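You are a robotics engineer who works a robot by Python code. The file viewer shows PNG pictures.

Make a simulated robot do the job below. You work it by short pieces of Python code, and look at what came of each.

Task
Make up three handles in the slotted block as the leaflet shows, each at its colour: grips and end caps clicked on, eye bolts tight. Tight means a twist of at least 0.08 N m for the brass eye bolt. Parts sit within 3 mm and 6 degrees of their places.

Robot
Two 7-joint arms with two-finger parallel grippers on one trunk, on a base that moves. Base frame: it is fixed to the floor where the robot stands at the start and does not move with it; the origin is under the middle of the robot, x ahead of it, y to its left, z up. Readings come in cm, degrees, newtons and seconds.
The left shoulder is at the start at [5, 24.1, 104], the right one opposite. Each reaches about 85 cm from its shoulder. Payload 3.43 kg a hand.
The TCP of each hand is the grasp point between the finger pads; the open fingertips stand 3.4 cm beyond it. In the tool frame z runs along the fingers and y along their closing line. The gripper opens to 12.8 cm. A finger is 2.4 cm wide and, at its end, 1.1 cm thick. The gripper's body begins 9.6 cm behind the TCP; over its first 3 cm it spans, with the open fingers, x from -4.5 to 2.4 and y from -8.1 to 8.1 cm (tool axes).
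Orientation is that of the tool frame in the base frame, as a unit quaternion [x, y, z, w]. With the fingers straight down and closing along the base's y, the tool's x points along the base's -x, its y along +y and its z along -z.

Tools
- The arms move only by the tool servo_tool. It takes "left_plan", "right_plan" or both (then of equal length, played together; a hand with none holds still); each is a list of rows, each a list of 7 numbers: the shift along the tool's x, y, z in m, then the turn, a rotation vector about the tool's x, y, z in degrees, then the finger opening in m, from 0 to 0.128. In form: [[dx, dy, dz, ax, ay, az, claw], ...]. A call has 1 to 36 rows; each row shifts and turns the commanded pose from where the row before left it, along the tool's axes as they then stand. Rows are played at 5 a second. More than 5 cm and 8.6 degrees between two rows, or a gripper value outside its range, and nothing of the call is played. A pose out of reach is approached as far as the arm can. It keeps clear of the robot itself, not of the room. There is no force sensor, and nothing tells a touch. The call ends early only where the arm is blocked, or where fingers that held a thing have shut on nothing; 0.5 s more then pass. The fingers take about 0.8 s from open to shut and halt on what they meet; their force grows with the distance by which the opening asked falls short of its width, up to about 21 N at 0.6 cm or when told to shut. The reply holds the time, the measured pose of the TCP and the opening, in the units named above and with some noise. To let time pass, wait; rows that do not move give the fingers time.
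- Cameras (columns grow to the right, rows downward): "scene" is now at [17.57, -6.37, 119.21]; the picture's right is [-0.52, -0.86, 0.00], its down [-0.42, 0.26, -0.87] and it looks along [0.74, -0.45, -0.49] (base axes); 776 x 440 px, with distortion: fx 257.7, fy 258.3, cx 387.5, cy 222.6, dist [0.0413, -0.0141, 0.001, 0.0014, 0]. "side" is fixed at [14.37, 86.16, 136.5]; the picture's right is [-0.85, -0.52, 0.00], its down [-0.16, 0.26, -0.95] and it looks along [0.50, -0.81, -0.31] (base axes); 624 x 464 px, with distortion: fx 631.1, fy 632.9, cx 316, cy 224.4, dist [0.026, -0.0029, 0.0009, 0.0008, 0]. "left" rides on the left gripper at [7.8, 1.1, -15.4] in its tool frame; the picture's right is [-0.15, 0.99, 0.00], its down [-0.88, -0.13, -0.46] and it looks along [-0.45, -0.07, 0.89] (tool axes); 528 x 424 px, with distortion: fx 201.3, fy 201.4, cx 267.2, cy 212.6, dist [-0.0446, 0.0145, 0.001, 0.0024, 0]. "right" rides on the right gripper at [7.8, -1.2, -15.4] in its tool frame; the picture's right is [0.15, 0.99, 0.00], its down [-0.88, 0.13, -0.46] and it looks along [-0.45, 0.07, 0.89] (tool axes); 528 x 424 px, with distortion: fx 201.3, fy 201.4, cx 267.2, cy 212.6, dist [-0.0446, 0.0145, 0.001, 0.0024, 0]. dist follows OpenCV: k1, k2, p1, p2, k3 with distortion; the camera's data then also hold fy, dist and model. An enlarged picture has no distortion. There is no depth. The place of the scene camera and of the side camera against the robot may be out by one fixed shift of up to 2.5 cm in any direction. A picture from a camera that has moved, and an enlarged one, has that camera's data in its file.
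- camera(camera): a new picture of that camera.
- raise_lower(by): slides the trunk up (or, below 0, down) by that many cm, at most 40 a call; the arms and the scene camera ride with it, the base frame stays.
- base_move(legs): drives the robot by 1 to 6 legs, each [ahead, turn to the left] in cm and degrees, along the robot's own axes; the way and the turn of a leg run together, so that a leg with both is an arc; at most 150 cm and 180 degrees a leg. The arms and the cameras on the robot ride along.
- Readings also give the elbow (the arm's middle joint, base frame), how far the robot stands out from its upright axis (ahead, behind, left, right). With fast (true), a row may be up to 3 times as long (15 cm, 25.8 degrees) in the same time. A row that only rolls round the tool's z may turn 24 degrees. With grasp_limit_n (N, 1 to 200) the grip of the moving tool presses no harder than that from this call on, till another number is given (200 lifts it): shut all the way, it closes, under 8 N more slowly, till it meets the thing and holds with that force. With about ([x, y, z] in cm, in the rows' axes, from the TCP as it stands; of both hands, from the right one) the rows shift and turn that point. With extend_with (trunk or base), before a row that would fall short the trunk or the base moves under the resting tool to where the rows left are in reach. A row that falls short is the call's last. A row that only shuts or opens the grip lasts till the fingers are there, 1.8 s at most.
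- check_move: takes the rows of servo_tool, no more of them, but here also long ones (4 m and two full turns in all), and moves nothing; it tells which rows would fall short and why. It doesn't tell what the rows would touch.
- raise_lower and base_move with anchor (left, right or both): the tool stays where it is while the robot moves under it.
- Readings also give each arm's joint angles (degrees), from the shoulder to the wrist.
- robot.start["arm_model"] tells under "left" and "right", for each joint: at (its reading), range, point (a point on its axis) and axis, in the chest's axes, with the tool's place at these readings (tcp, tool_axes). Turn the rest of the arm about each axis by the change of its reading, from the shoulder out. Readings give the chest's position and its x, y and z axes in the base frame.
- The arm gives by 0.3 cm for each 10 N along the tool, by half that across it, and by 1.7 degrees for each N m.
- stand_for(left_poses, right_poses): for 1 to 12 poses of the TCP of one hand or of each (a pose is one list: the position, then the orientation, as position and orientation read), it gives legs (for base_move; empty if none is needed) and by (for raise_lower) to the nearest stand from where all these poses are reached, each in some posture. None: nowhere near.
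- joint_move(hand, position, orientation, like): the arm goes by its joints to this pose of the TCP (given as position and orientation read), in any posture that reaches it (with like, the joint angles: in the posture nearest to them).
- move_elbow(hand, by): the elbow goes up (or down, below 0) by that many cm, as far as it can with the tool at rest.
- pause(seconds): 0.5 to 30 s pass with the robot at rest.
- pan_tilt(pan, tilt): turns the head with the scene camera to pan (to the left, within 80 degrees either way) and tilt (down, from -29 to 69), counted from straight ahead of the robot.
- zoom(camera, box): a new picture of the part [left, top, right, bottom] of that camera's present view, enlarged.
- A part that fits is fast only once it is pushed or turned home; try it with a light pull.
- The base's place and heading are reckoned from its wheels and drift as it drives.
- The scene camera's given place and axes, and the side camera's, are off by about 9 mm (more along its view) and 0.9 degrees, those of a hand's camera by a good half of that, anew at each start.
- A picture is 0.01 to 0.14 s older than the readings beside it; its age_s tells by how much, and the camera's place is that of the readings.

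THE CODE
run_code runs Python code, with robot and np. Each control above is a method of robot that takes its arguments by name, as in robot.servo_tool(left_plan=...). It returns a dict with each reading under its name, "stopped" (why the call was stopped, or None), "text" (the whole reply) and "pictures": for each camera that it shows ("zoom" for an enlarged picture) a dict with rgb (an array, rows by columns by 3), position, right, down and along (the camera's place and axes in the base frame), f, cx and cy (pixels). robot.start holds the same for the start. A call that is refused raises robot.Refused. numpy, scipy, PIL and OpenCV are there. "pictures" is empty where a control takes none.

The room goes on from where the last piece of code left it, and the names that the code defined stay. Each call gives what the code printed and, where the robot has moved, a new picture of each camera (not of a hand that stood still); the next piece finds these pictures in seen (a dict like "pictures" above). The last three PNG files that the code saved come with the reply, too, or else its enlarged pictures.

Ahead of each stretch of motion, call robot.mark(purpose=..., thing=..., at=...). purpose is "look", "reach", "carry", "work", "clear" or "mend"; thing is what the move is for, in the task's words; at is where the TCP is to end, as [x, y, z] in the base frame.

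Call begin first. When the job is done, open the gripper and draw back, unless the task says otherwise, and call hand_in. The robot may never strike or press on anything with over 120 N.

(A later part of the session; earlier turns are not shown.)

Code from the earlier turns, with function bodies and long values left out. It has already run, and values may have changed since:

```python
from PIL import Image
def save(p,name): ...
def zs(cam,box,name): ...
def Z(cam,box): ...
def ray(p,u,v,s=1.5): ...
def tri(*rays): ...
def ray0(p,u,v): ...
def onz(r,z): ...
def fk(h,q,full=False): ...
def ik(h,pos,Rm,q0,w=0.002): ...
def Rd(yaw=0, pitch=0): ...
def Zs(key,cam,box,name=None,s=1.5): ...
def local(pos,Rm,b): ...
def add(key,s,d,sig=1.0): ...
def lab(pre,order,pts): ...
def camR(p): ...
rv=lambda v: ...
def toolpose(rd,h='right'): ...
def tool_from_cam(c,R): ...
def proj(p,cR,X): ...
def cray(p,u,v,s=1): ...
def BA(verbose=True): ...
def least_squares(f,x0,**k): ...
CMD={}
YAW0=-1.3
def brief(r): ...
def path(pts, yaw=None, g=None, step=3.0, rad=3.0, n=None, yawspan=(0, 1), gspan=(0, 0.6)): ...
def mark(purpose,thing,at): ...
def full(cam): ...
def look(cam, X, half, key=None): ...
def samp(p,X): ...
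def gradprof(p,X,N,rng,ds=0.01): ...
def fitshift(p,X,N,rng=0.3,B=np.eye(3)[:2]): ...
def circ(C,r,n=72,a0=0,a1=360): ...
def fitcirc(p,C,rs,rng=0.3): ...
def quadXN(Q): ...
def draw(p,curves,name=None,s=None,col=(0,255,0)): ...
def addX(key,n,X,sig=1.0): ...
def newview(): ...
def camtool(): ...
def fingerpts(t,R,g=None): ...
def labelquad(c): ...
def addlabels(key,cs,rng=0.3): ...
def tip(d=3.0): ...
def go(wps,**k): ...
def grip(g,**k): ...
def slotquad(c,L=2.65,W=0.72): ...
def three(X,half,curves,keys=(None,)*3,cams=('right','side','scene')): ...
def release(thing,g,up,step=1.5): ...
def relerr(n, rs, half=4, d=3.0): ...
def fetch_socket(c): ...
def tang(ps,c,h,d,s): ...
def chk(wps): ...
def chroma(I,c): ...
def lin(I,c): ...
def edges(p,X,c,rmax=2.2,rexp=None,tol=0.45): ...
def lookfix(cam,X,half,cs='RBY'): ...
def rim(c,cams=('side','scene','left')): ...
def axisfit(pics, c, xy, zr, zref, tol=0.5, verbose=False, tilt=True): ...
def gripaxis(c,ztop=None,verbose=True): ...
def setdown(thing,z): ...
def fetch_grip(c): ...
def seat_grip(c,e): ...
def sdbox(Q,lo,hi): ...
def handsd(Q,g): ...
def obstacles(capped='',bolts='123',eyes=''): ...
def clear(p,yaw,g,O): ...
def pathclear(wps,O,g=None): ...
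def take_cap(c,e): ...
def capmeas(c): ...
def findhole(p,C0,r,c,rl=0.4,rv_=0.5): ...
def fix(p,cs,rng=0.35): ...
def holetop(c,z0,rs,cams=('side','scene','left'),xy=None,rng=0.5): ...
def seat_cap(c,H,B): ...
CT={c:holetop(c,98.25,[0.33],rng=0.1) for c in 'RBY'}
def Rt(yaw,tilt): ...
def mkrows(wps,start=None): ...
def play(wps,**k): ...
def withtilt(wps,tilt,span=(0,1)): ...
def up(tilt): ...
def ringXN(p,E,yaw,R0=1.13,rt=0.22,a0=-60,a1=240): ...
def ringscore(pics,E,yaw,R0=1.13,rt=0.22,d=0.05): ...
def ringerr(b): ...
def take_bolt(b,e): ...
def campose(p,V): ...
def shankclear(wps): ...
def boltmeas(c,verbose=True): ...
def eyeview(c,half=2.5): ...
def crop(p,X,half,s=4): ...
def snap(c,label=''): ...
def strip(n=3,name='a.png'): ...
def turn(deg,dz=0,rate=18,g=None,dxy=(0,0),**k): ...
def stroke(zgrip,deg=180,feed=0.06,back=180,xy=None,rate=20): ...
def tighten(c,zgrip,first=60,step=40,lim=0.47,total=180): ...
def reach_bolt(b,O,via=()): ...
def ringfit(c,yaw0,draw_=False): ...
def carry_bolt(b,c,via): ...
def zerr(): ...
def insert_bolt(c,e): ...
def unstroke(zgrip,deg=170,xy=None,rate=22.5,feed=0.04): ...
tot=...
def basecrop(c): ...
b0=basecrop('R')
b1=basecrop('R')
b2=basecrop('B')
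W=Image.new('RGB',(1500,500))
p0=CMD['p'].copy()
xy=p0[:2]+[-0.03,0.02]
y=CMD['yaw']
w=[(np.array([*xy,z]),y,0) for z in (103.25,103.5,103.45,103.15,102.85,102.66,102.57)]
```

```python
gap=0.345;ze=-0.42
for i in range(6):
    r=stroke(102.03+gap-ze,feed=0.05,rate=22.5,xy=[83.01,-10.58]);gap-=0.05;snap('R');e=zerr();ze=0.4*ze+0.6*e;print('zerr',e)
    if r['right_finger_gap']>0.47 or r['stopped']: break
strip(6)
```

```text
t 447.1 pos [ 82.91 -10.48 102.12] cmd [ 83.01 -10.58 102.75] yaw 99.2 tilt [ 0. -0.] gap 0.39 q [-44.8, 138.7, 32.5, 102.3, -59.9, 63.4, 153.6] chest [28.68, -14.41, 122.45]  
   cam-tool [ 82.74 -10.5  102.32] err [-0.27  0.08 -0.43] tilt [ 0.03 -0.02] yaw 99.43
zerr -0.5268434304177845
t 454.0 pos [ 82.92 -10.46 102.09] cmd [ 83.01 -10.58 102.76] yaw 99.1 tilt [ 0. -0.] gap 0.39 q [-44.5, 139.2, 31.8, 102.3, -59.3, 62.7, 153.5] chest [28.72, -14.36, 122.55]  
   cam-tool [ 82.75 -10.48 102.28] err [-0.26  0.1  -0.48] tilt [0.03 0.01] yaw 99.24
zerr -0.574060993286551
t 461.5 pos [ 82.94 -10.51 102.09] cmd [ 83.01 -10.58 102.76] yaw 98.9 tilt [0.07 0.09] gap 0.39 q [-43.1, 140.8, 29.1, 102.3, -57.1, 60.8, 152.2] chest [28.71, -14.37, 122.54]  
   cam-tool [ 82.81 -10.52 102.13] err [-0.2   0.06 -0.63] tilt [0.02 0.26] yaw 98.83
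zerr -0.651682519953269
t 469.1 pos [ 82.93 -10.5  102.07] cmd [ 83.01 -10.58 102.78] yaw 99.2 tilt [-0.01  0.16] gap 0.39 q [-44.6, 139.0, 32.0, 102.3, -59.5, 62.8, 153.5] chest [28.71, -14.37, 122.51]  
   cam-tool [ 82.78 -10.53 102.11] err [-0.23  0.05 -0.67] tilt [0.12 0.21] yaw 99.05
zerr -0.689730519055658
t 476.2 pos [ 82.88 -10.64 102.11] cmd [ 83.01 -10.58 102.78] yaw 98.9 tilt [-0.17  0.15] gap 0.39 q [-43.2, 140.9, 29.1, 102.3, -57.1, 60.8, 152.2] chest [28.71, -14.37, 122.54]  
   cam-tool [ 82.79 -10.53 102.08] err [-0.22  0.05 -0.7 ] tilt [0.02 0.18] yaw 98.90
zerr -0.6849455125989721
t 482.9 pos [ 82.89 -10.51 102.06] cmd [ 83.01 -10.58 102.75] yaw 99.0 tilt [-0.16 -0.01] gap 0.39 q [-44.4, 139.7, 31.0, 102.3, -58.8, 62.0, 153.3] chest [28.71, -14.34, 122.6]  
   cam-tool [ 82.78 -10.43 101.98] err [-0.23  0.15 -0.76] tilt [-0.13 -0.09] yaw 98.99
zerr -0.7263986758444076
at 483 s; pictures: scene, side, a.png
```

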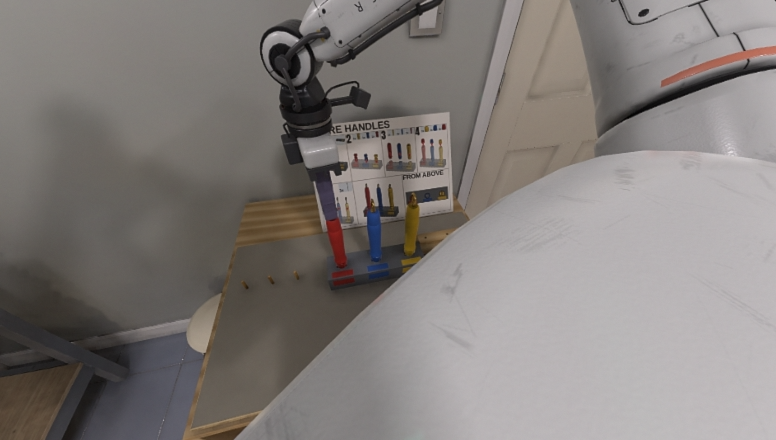

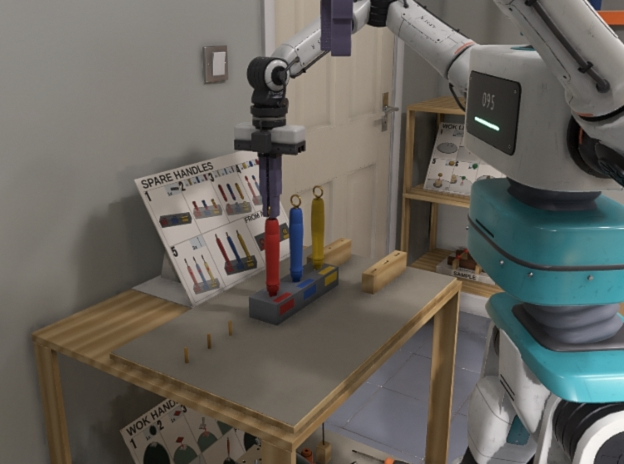

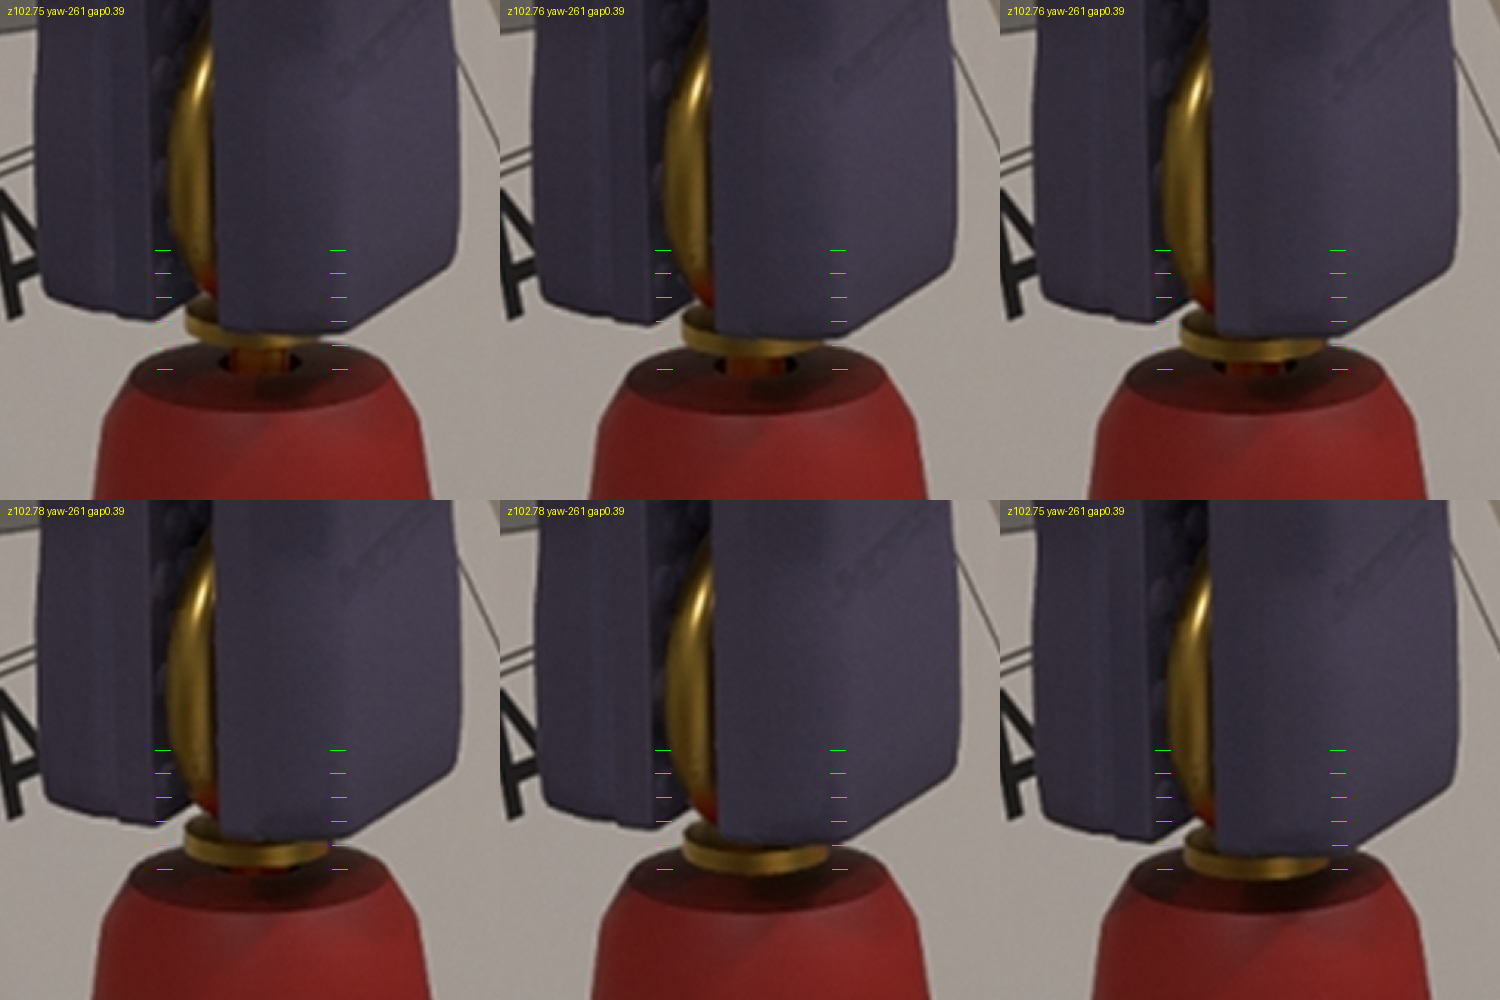

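```python
r=stroke(102.85,deg=111,feed=0.2,rate=15,xy=[83.08,-10.56]);snap('R');strip(1);print(zerr())
```

```text
t 490.2 pos [ 82.93 -10.63 102.21] cmd [ 83.08 -10.56 102.73] yaw 168.6 tilt [-0.13 -0.1 ] gap 0.57 q [-46.8, 136.8, 35.6, 102.1, -62.3, 65.3, 85.4] chest [28.67, -14.36, 122.5]  
   cam-tool [ 82.83 -10.53 102.17] err [-0.25  0.03 -0.56] tilt [-0.15 -0.04] yaw 168.67
-0.5363653644152464
at 490 s; pictures: scene, right, side, a.png
```

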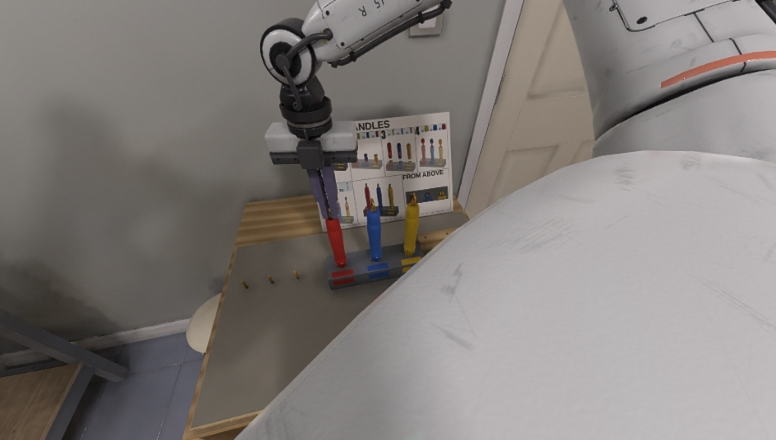

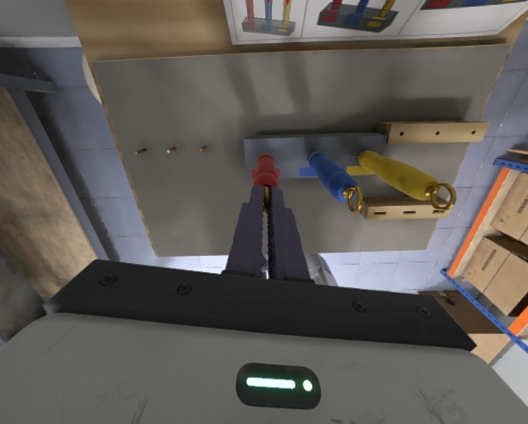

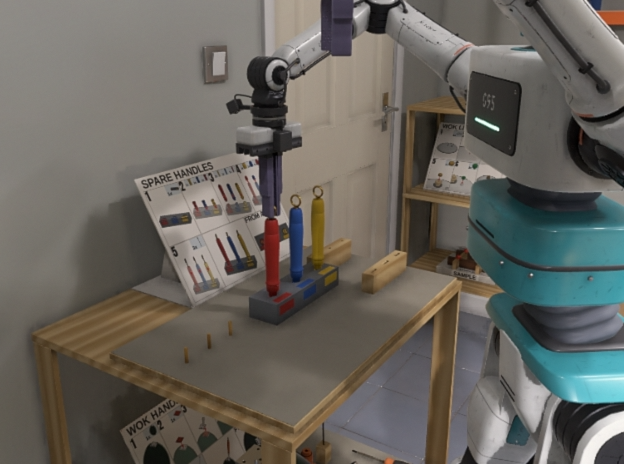

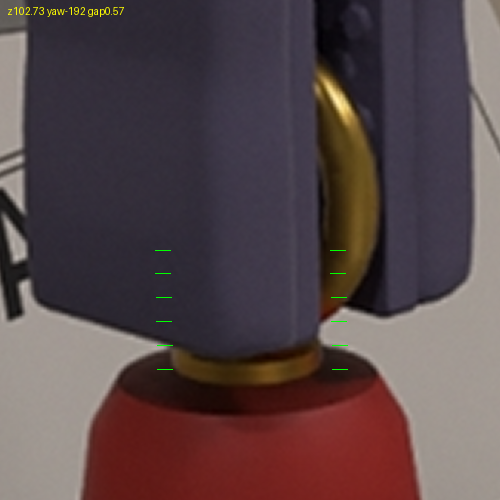

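```python
r=turn(5,-0.03,rate=8);snap('R');strip(2);print(zerr())
```

```text
t 491.0 pos [ 82.93 -10.67 102.2 ] cmd [ 83.08 -10.56 102.7 ] yaw 163.9 tilt [0.02 0.11] gap 0.77 q [-46.9, 136.5, 35.8, 102.4, -62.8, 65.3, 90.5] chest [28.7, -14.54, 122.62]  
   cam-tool [ 82.91 -10.65 102.09] err [-0.17 -0.09 -0.61] tilt [0.04 0.15] yaw 163.86
-0.5527783877334684
at 491 s; pictures: scene, right, side, a.png
```

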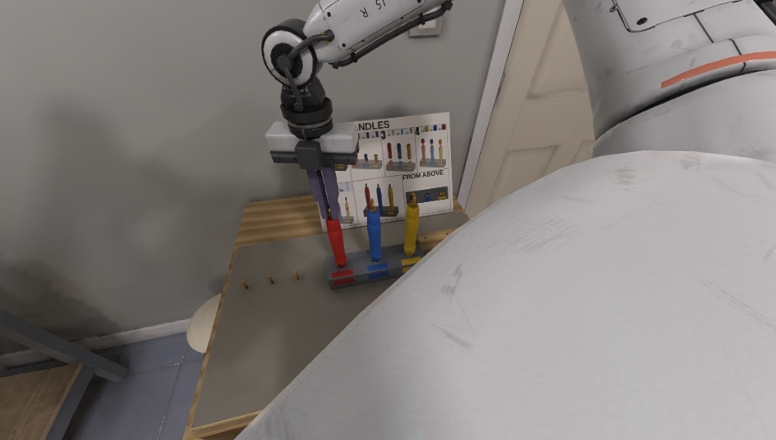

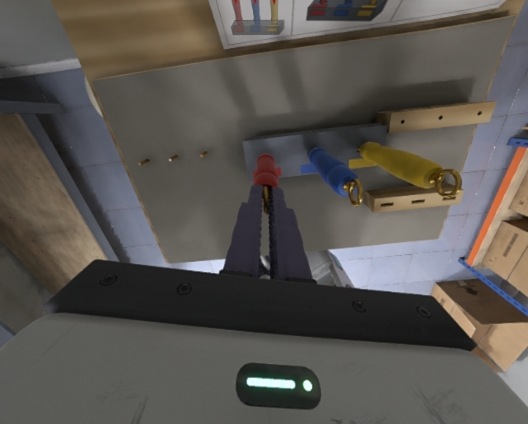

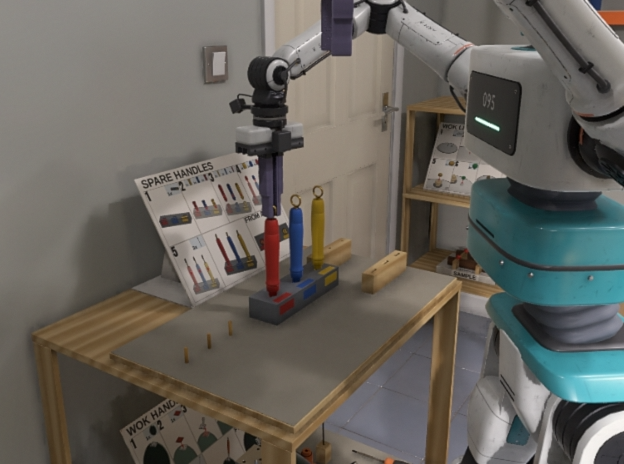

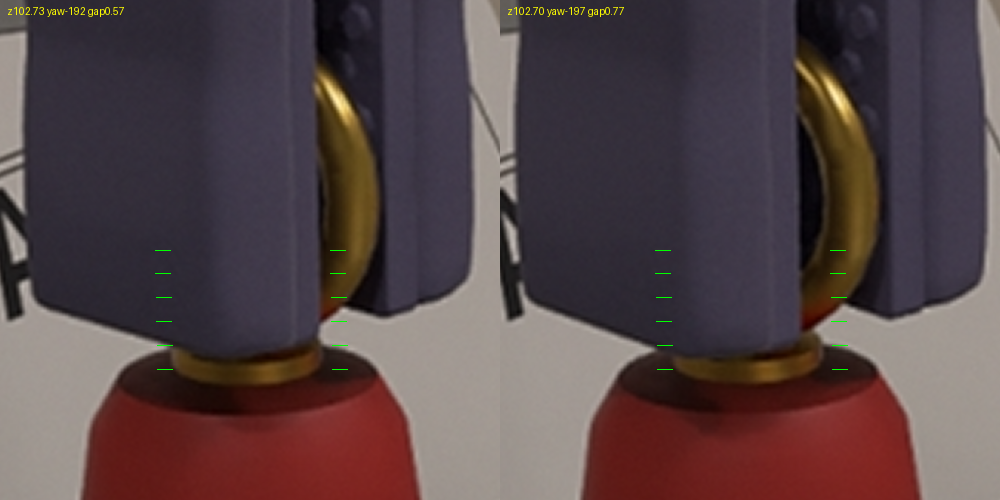

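```python
p0=CMD['p'].copy();END=np.array([76,-17,117.])
w=[(p0,CMD['yaw'],4.0)]+[(p,y,4.0) for p,y,_ in path([p0+[0,0,7],END],step=3,rad=2.5)]
chk(w);print(pathclear(w,obstacles('RBY','','BY')))
mark('clear','eye bolt of the red handle',END)
go(w)
for c in 'RBY': ringfit(c,YAW0)
def cropat(cam,c,z,h):
    X=np.array([*CT[c][:2],z]);p=look(cam,X,h);return crop(p,X,h)
W=Image.new('RGB',(1500,1000))
for i,c in enumerate('RBY'):
    W.paste(cropat('side',c,98.3,3.3),(500*i,0));W.paste(cropat('side',c,83.2,2.5),(500*i,500))
W.save('a.png')
z=robot.zoom(camera='scene',box=[280,170,475,300]);Image.fromarray(z['pictures']['zoom']['rgb']).save('b.png')
z=robot.zoom(camera='side',box=[190,170,410,335]);Image.fromarray(z['pictures']['zoom']['rgb']).save('c.png')
```

```text
clearance [1.3, 1.7, 2.9, 3.5, 5.1, 6.7, 8.3, 10.2, 11.7, 12.8] (1.3, 'gR', 'f2')
1.3
t 493.7 pos [ 75.94 -17.04 116.35] cmd [ 76. -17. 117.] yaw 163.2 tilt [0.15 0.21] gap 4.0 q [-19.4, 125.7, 37.5, 114.5, -54.2, 87.3, 94.3] chest [28.83, -14.45, 122.56]  
   cam-tool [ 75.77 -16.97 116.27] err [-0.23  0.03 -0.73] tilt [0.08 0.2 ] yaw 163.25
   eye R [ 82.95 -10.45  99.86] yaw -4.3 score 19.3
   eye B [ 82.75 -18.92  99.84] yaw -1.5 score 22.2
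   eye Y [ 82.57 -27.41  99.84] yaw -1.8 score 19.2
at 494 s; pictures: scene, right, side, a.png, b.png, c.png
```

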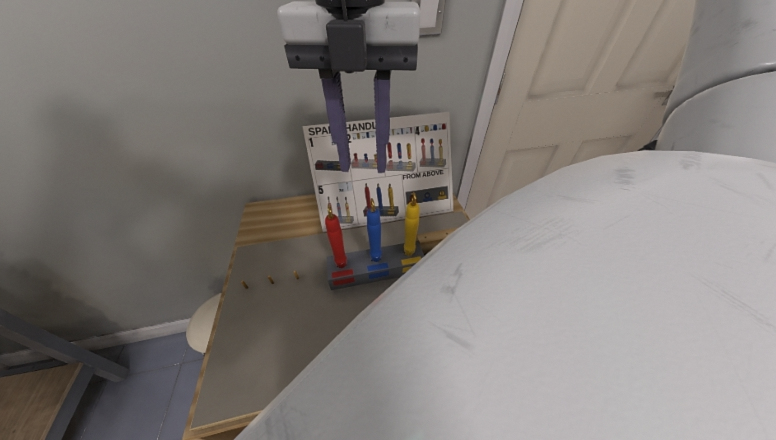

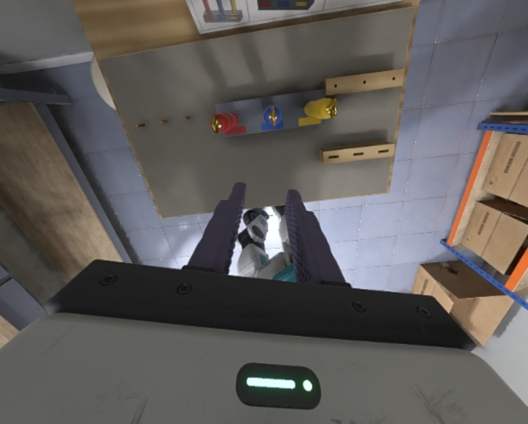

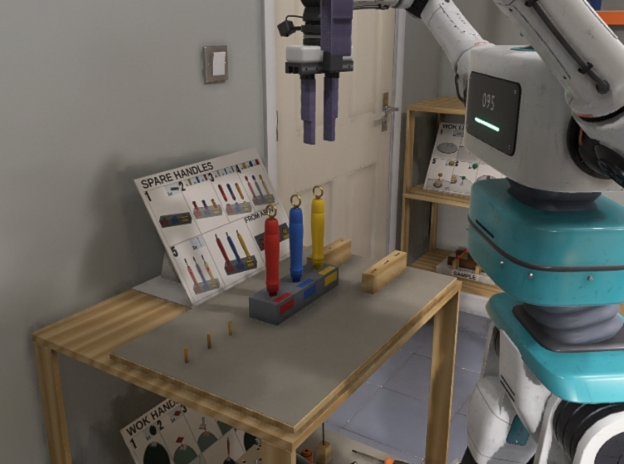

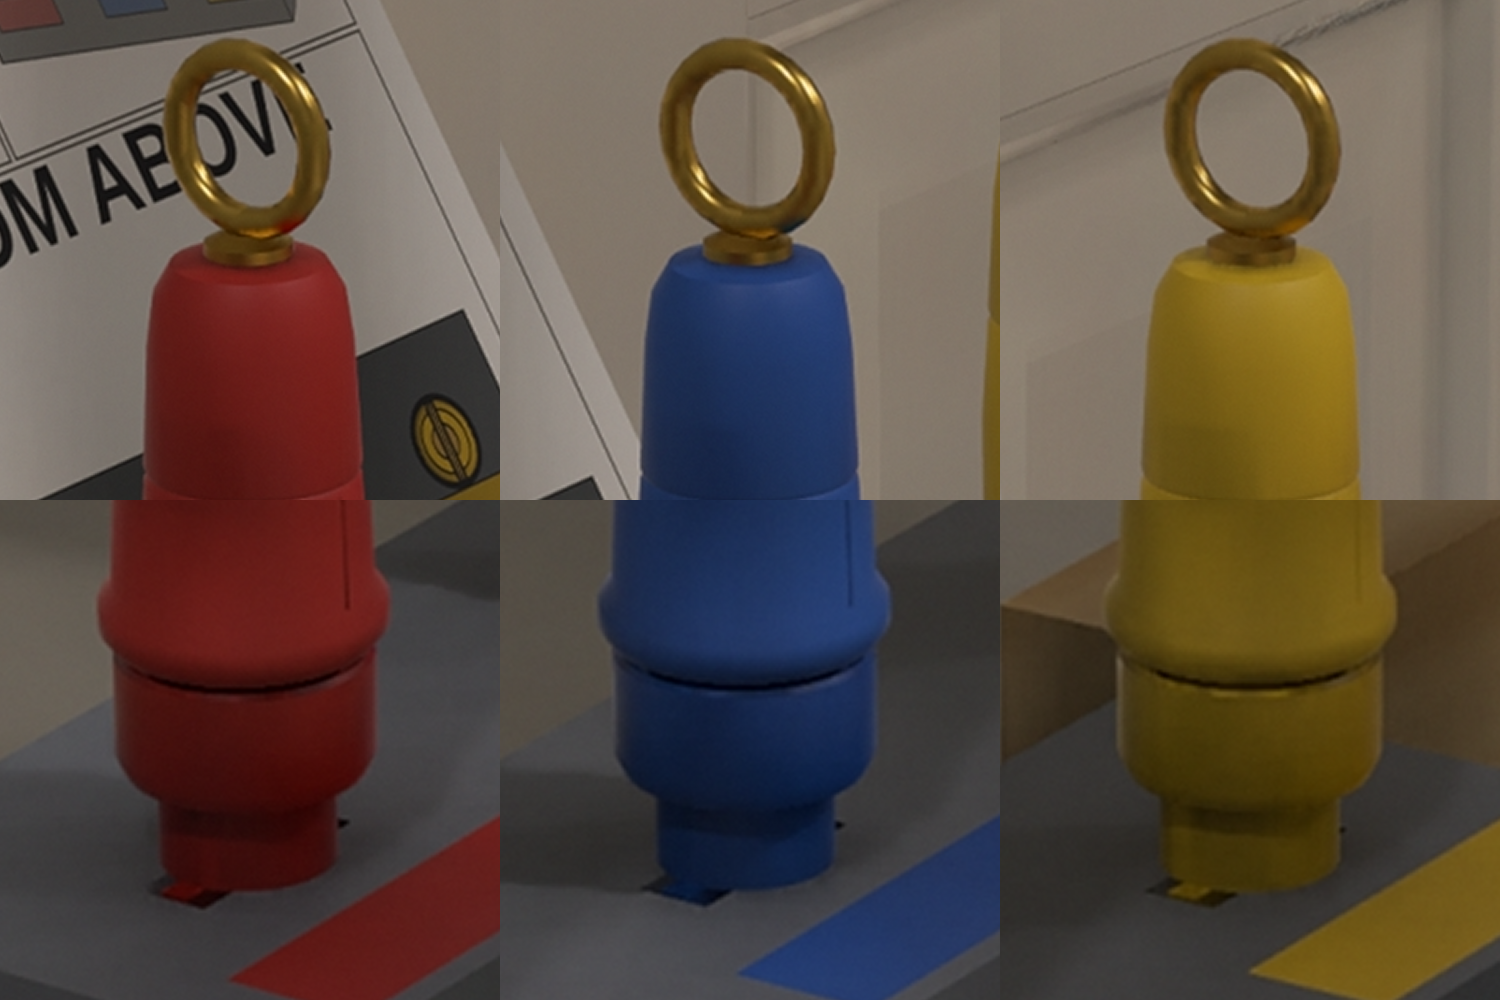

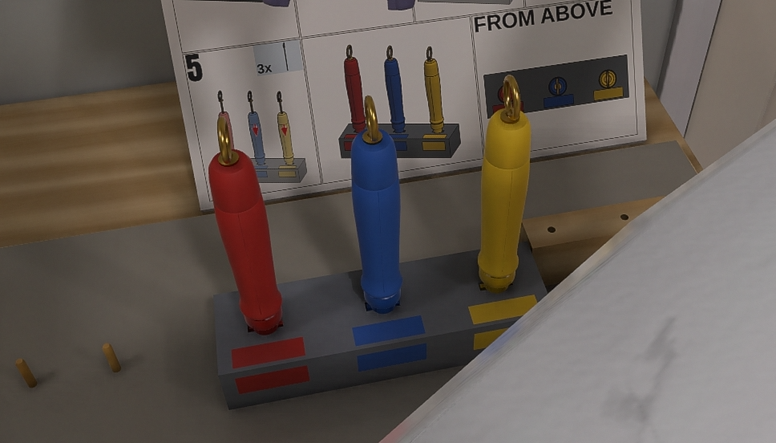

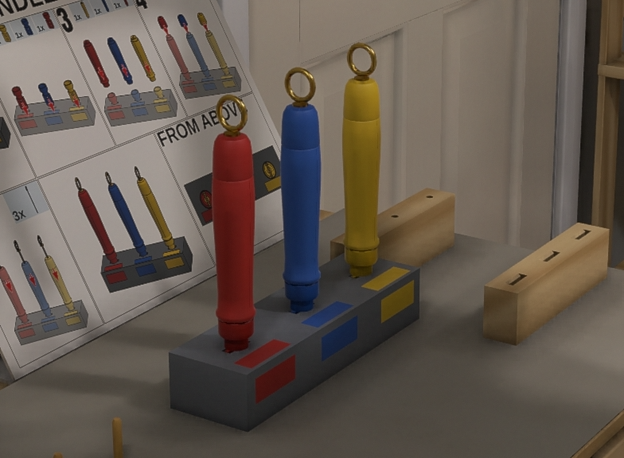

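Request:
hand_in()

```text
Handed in.
```

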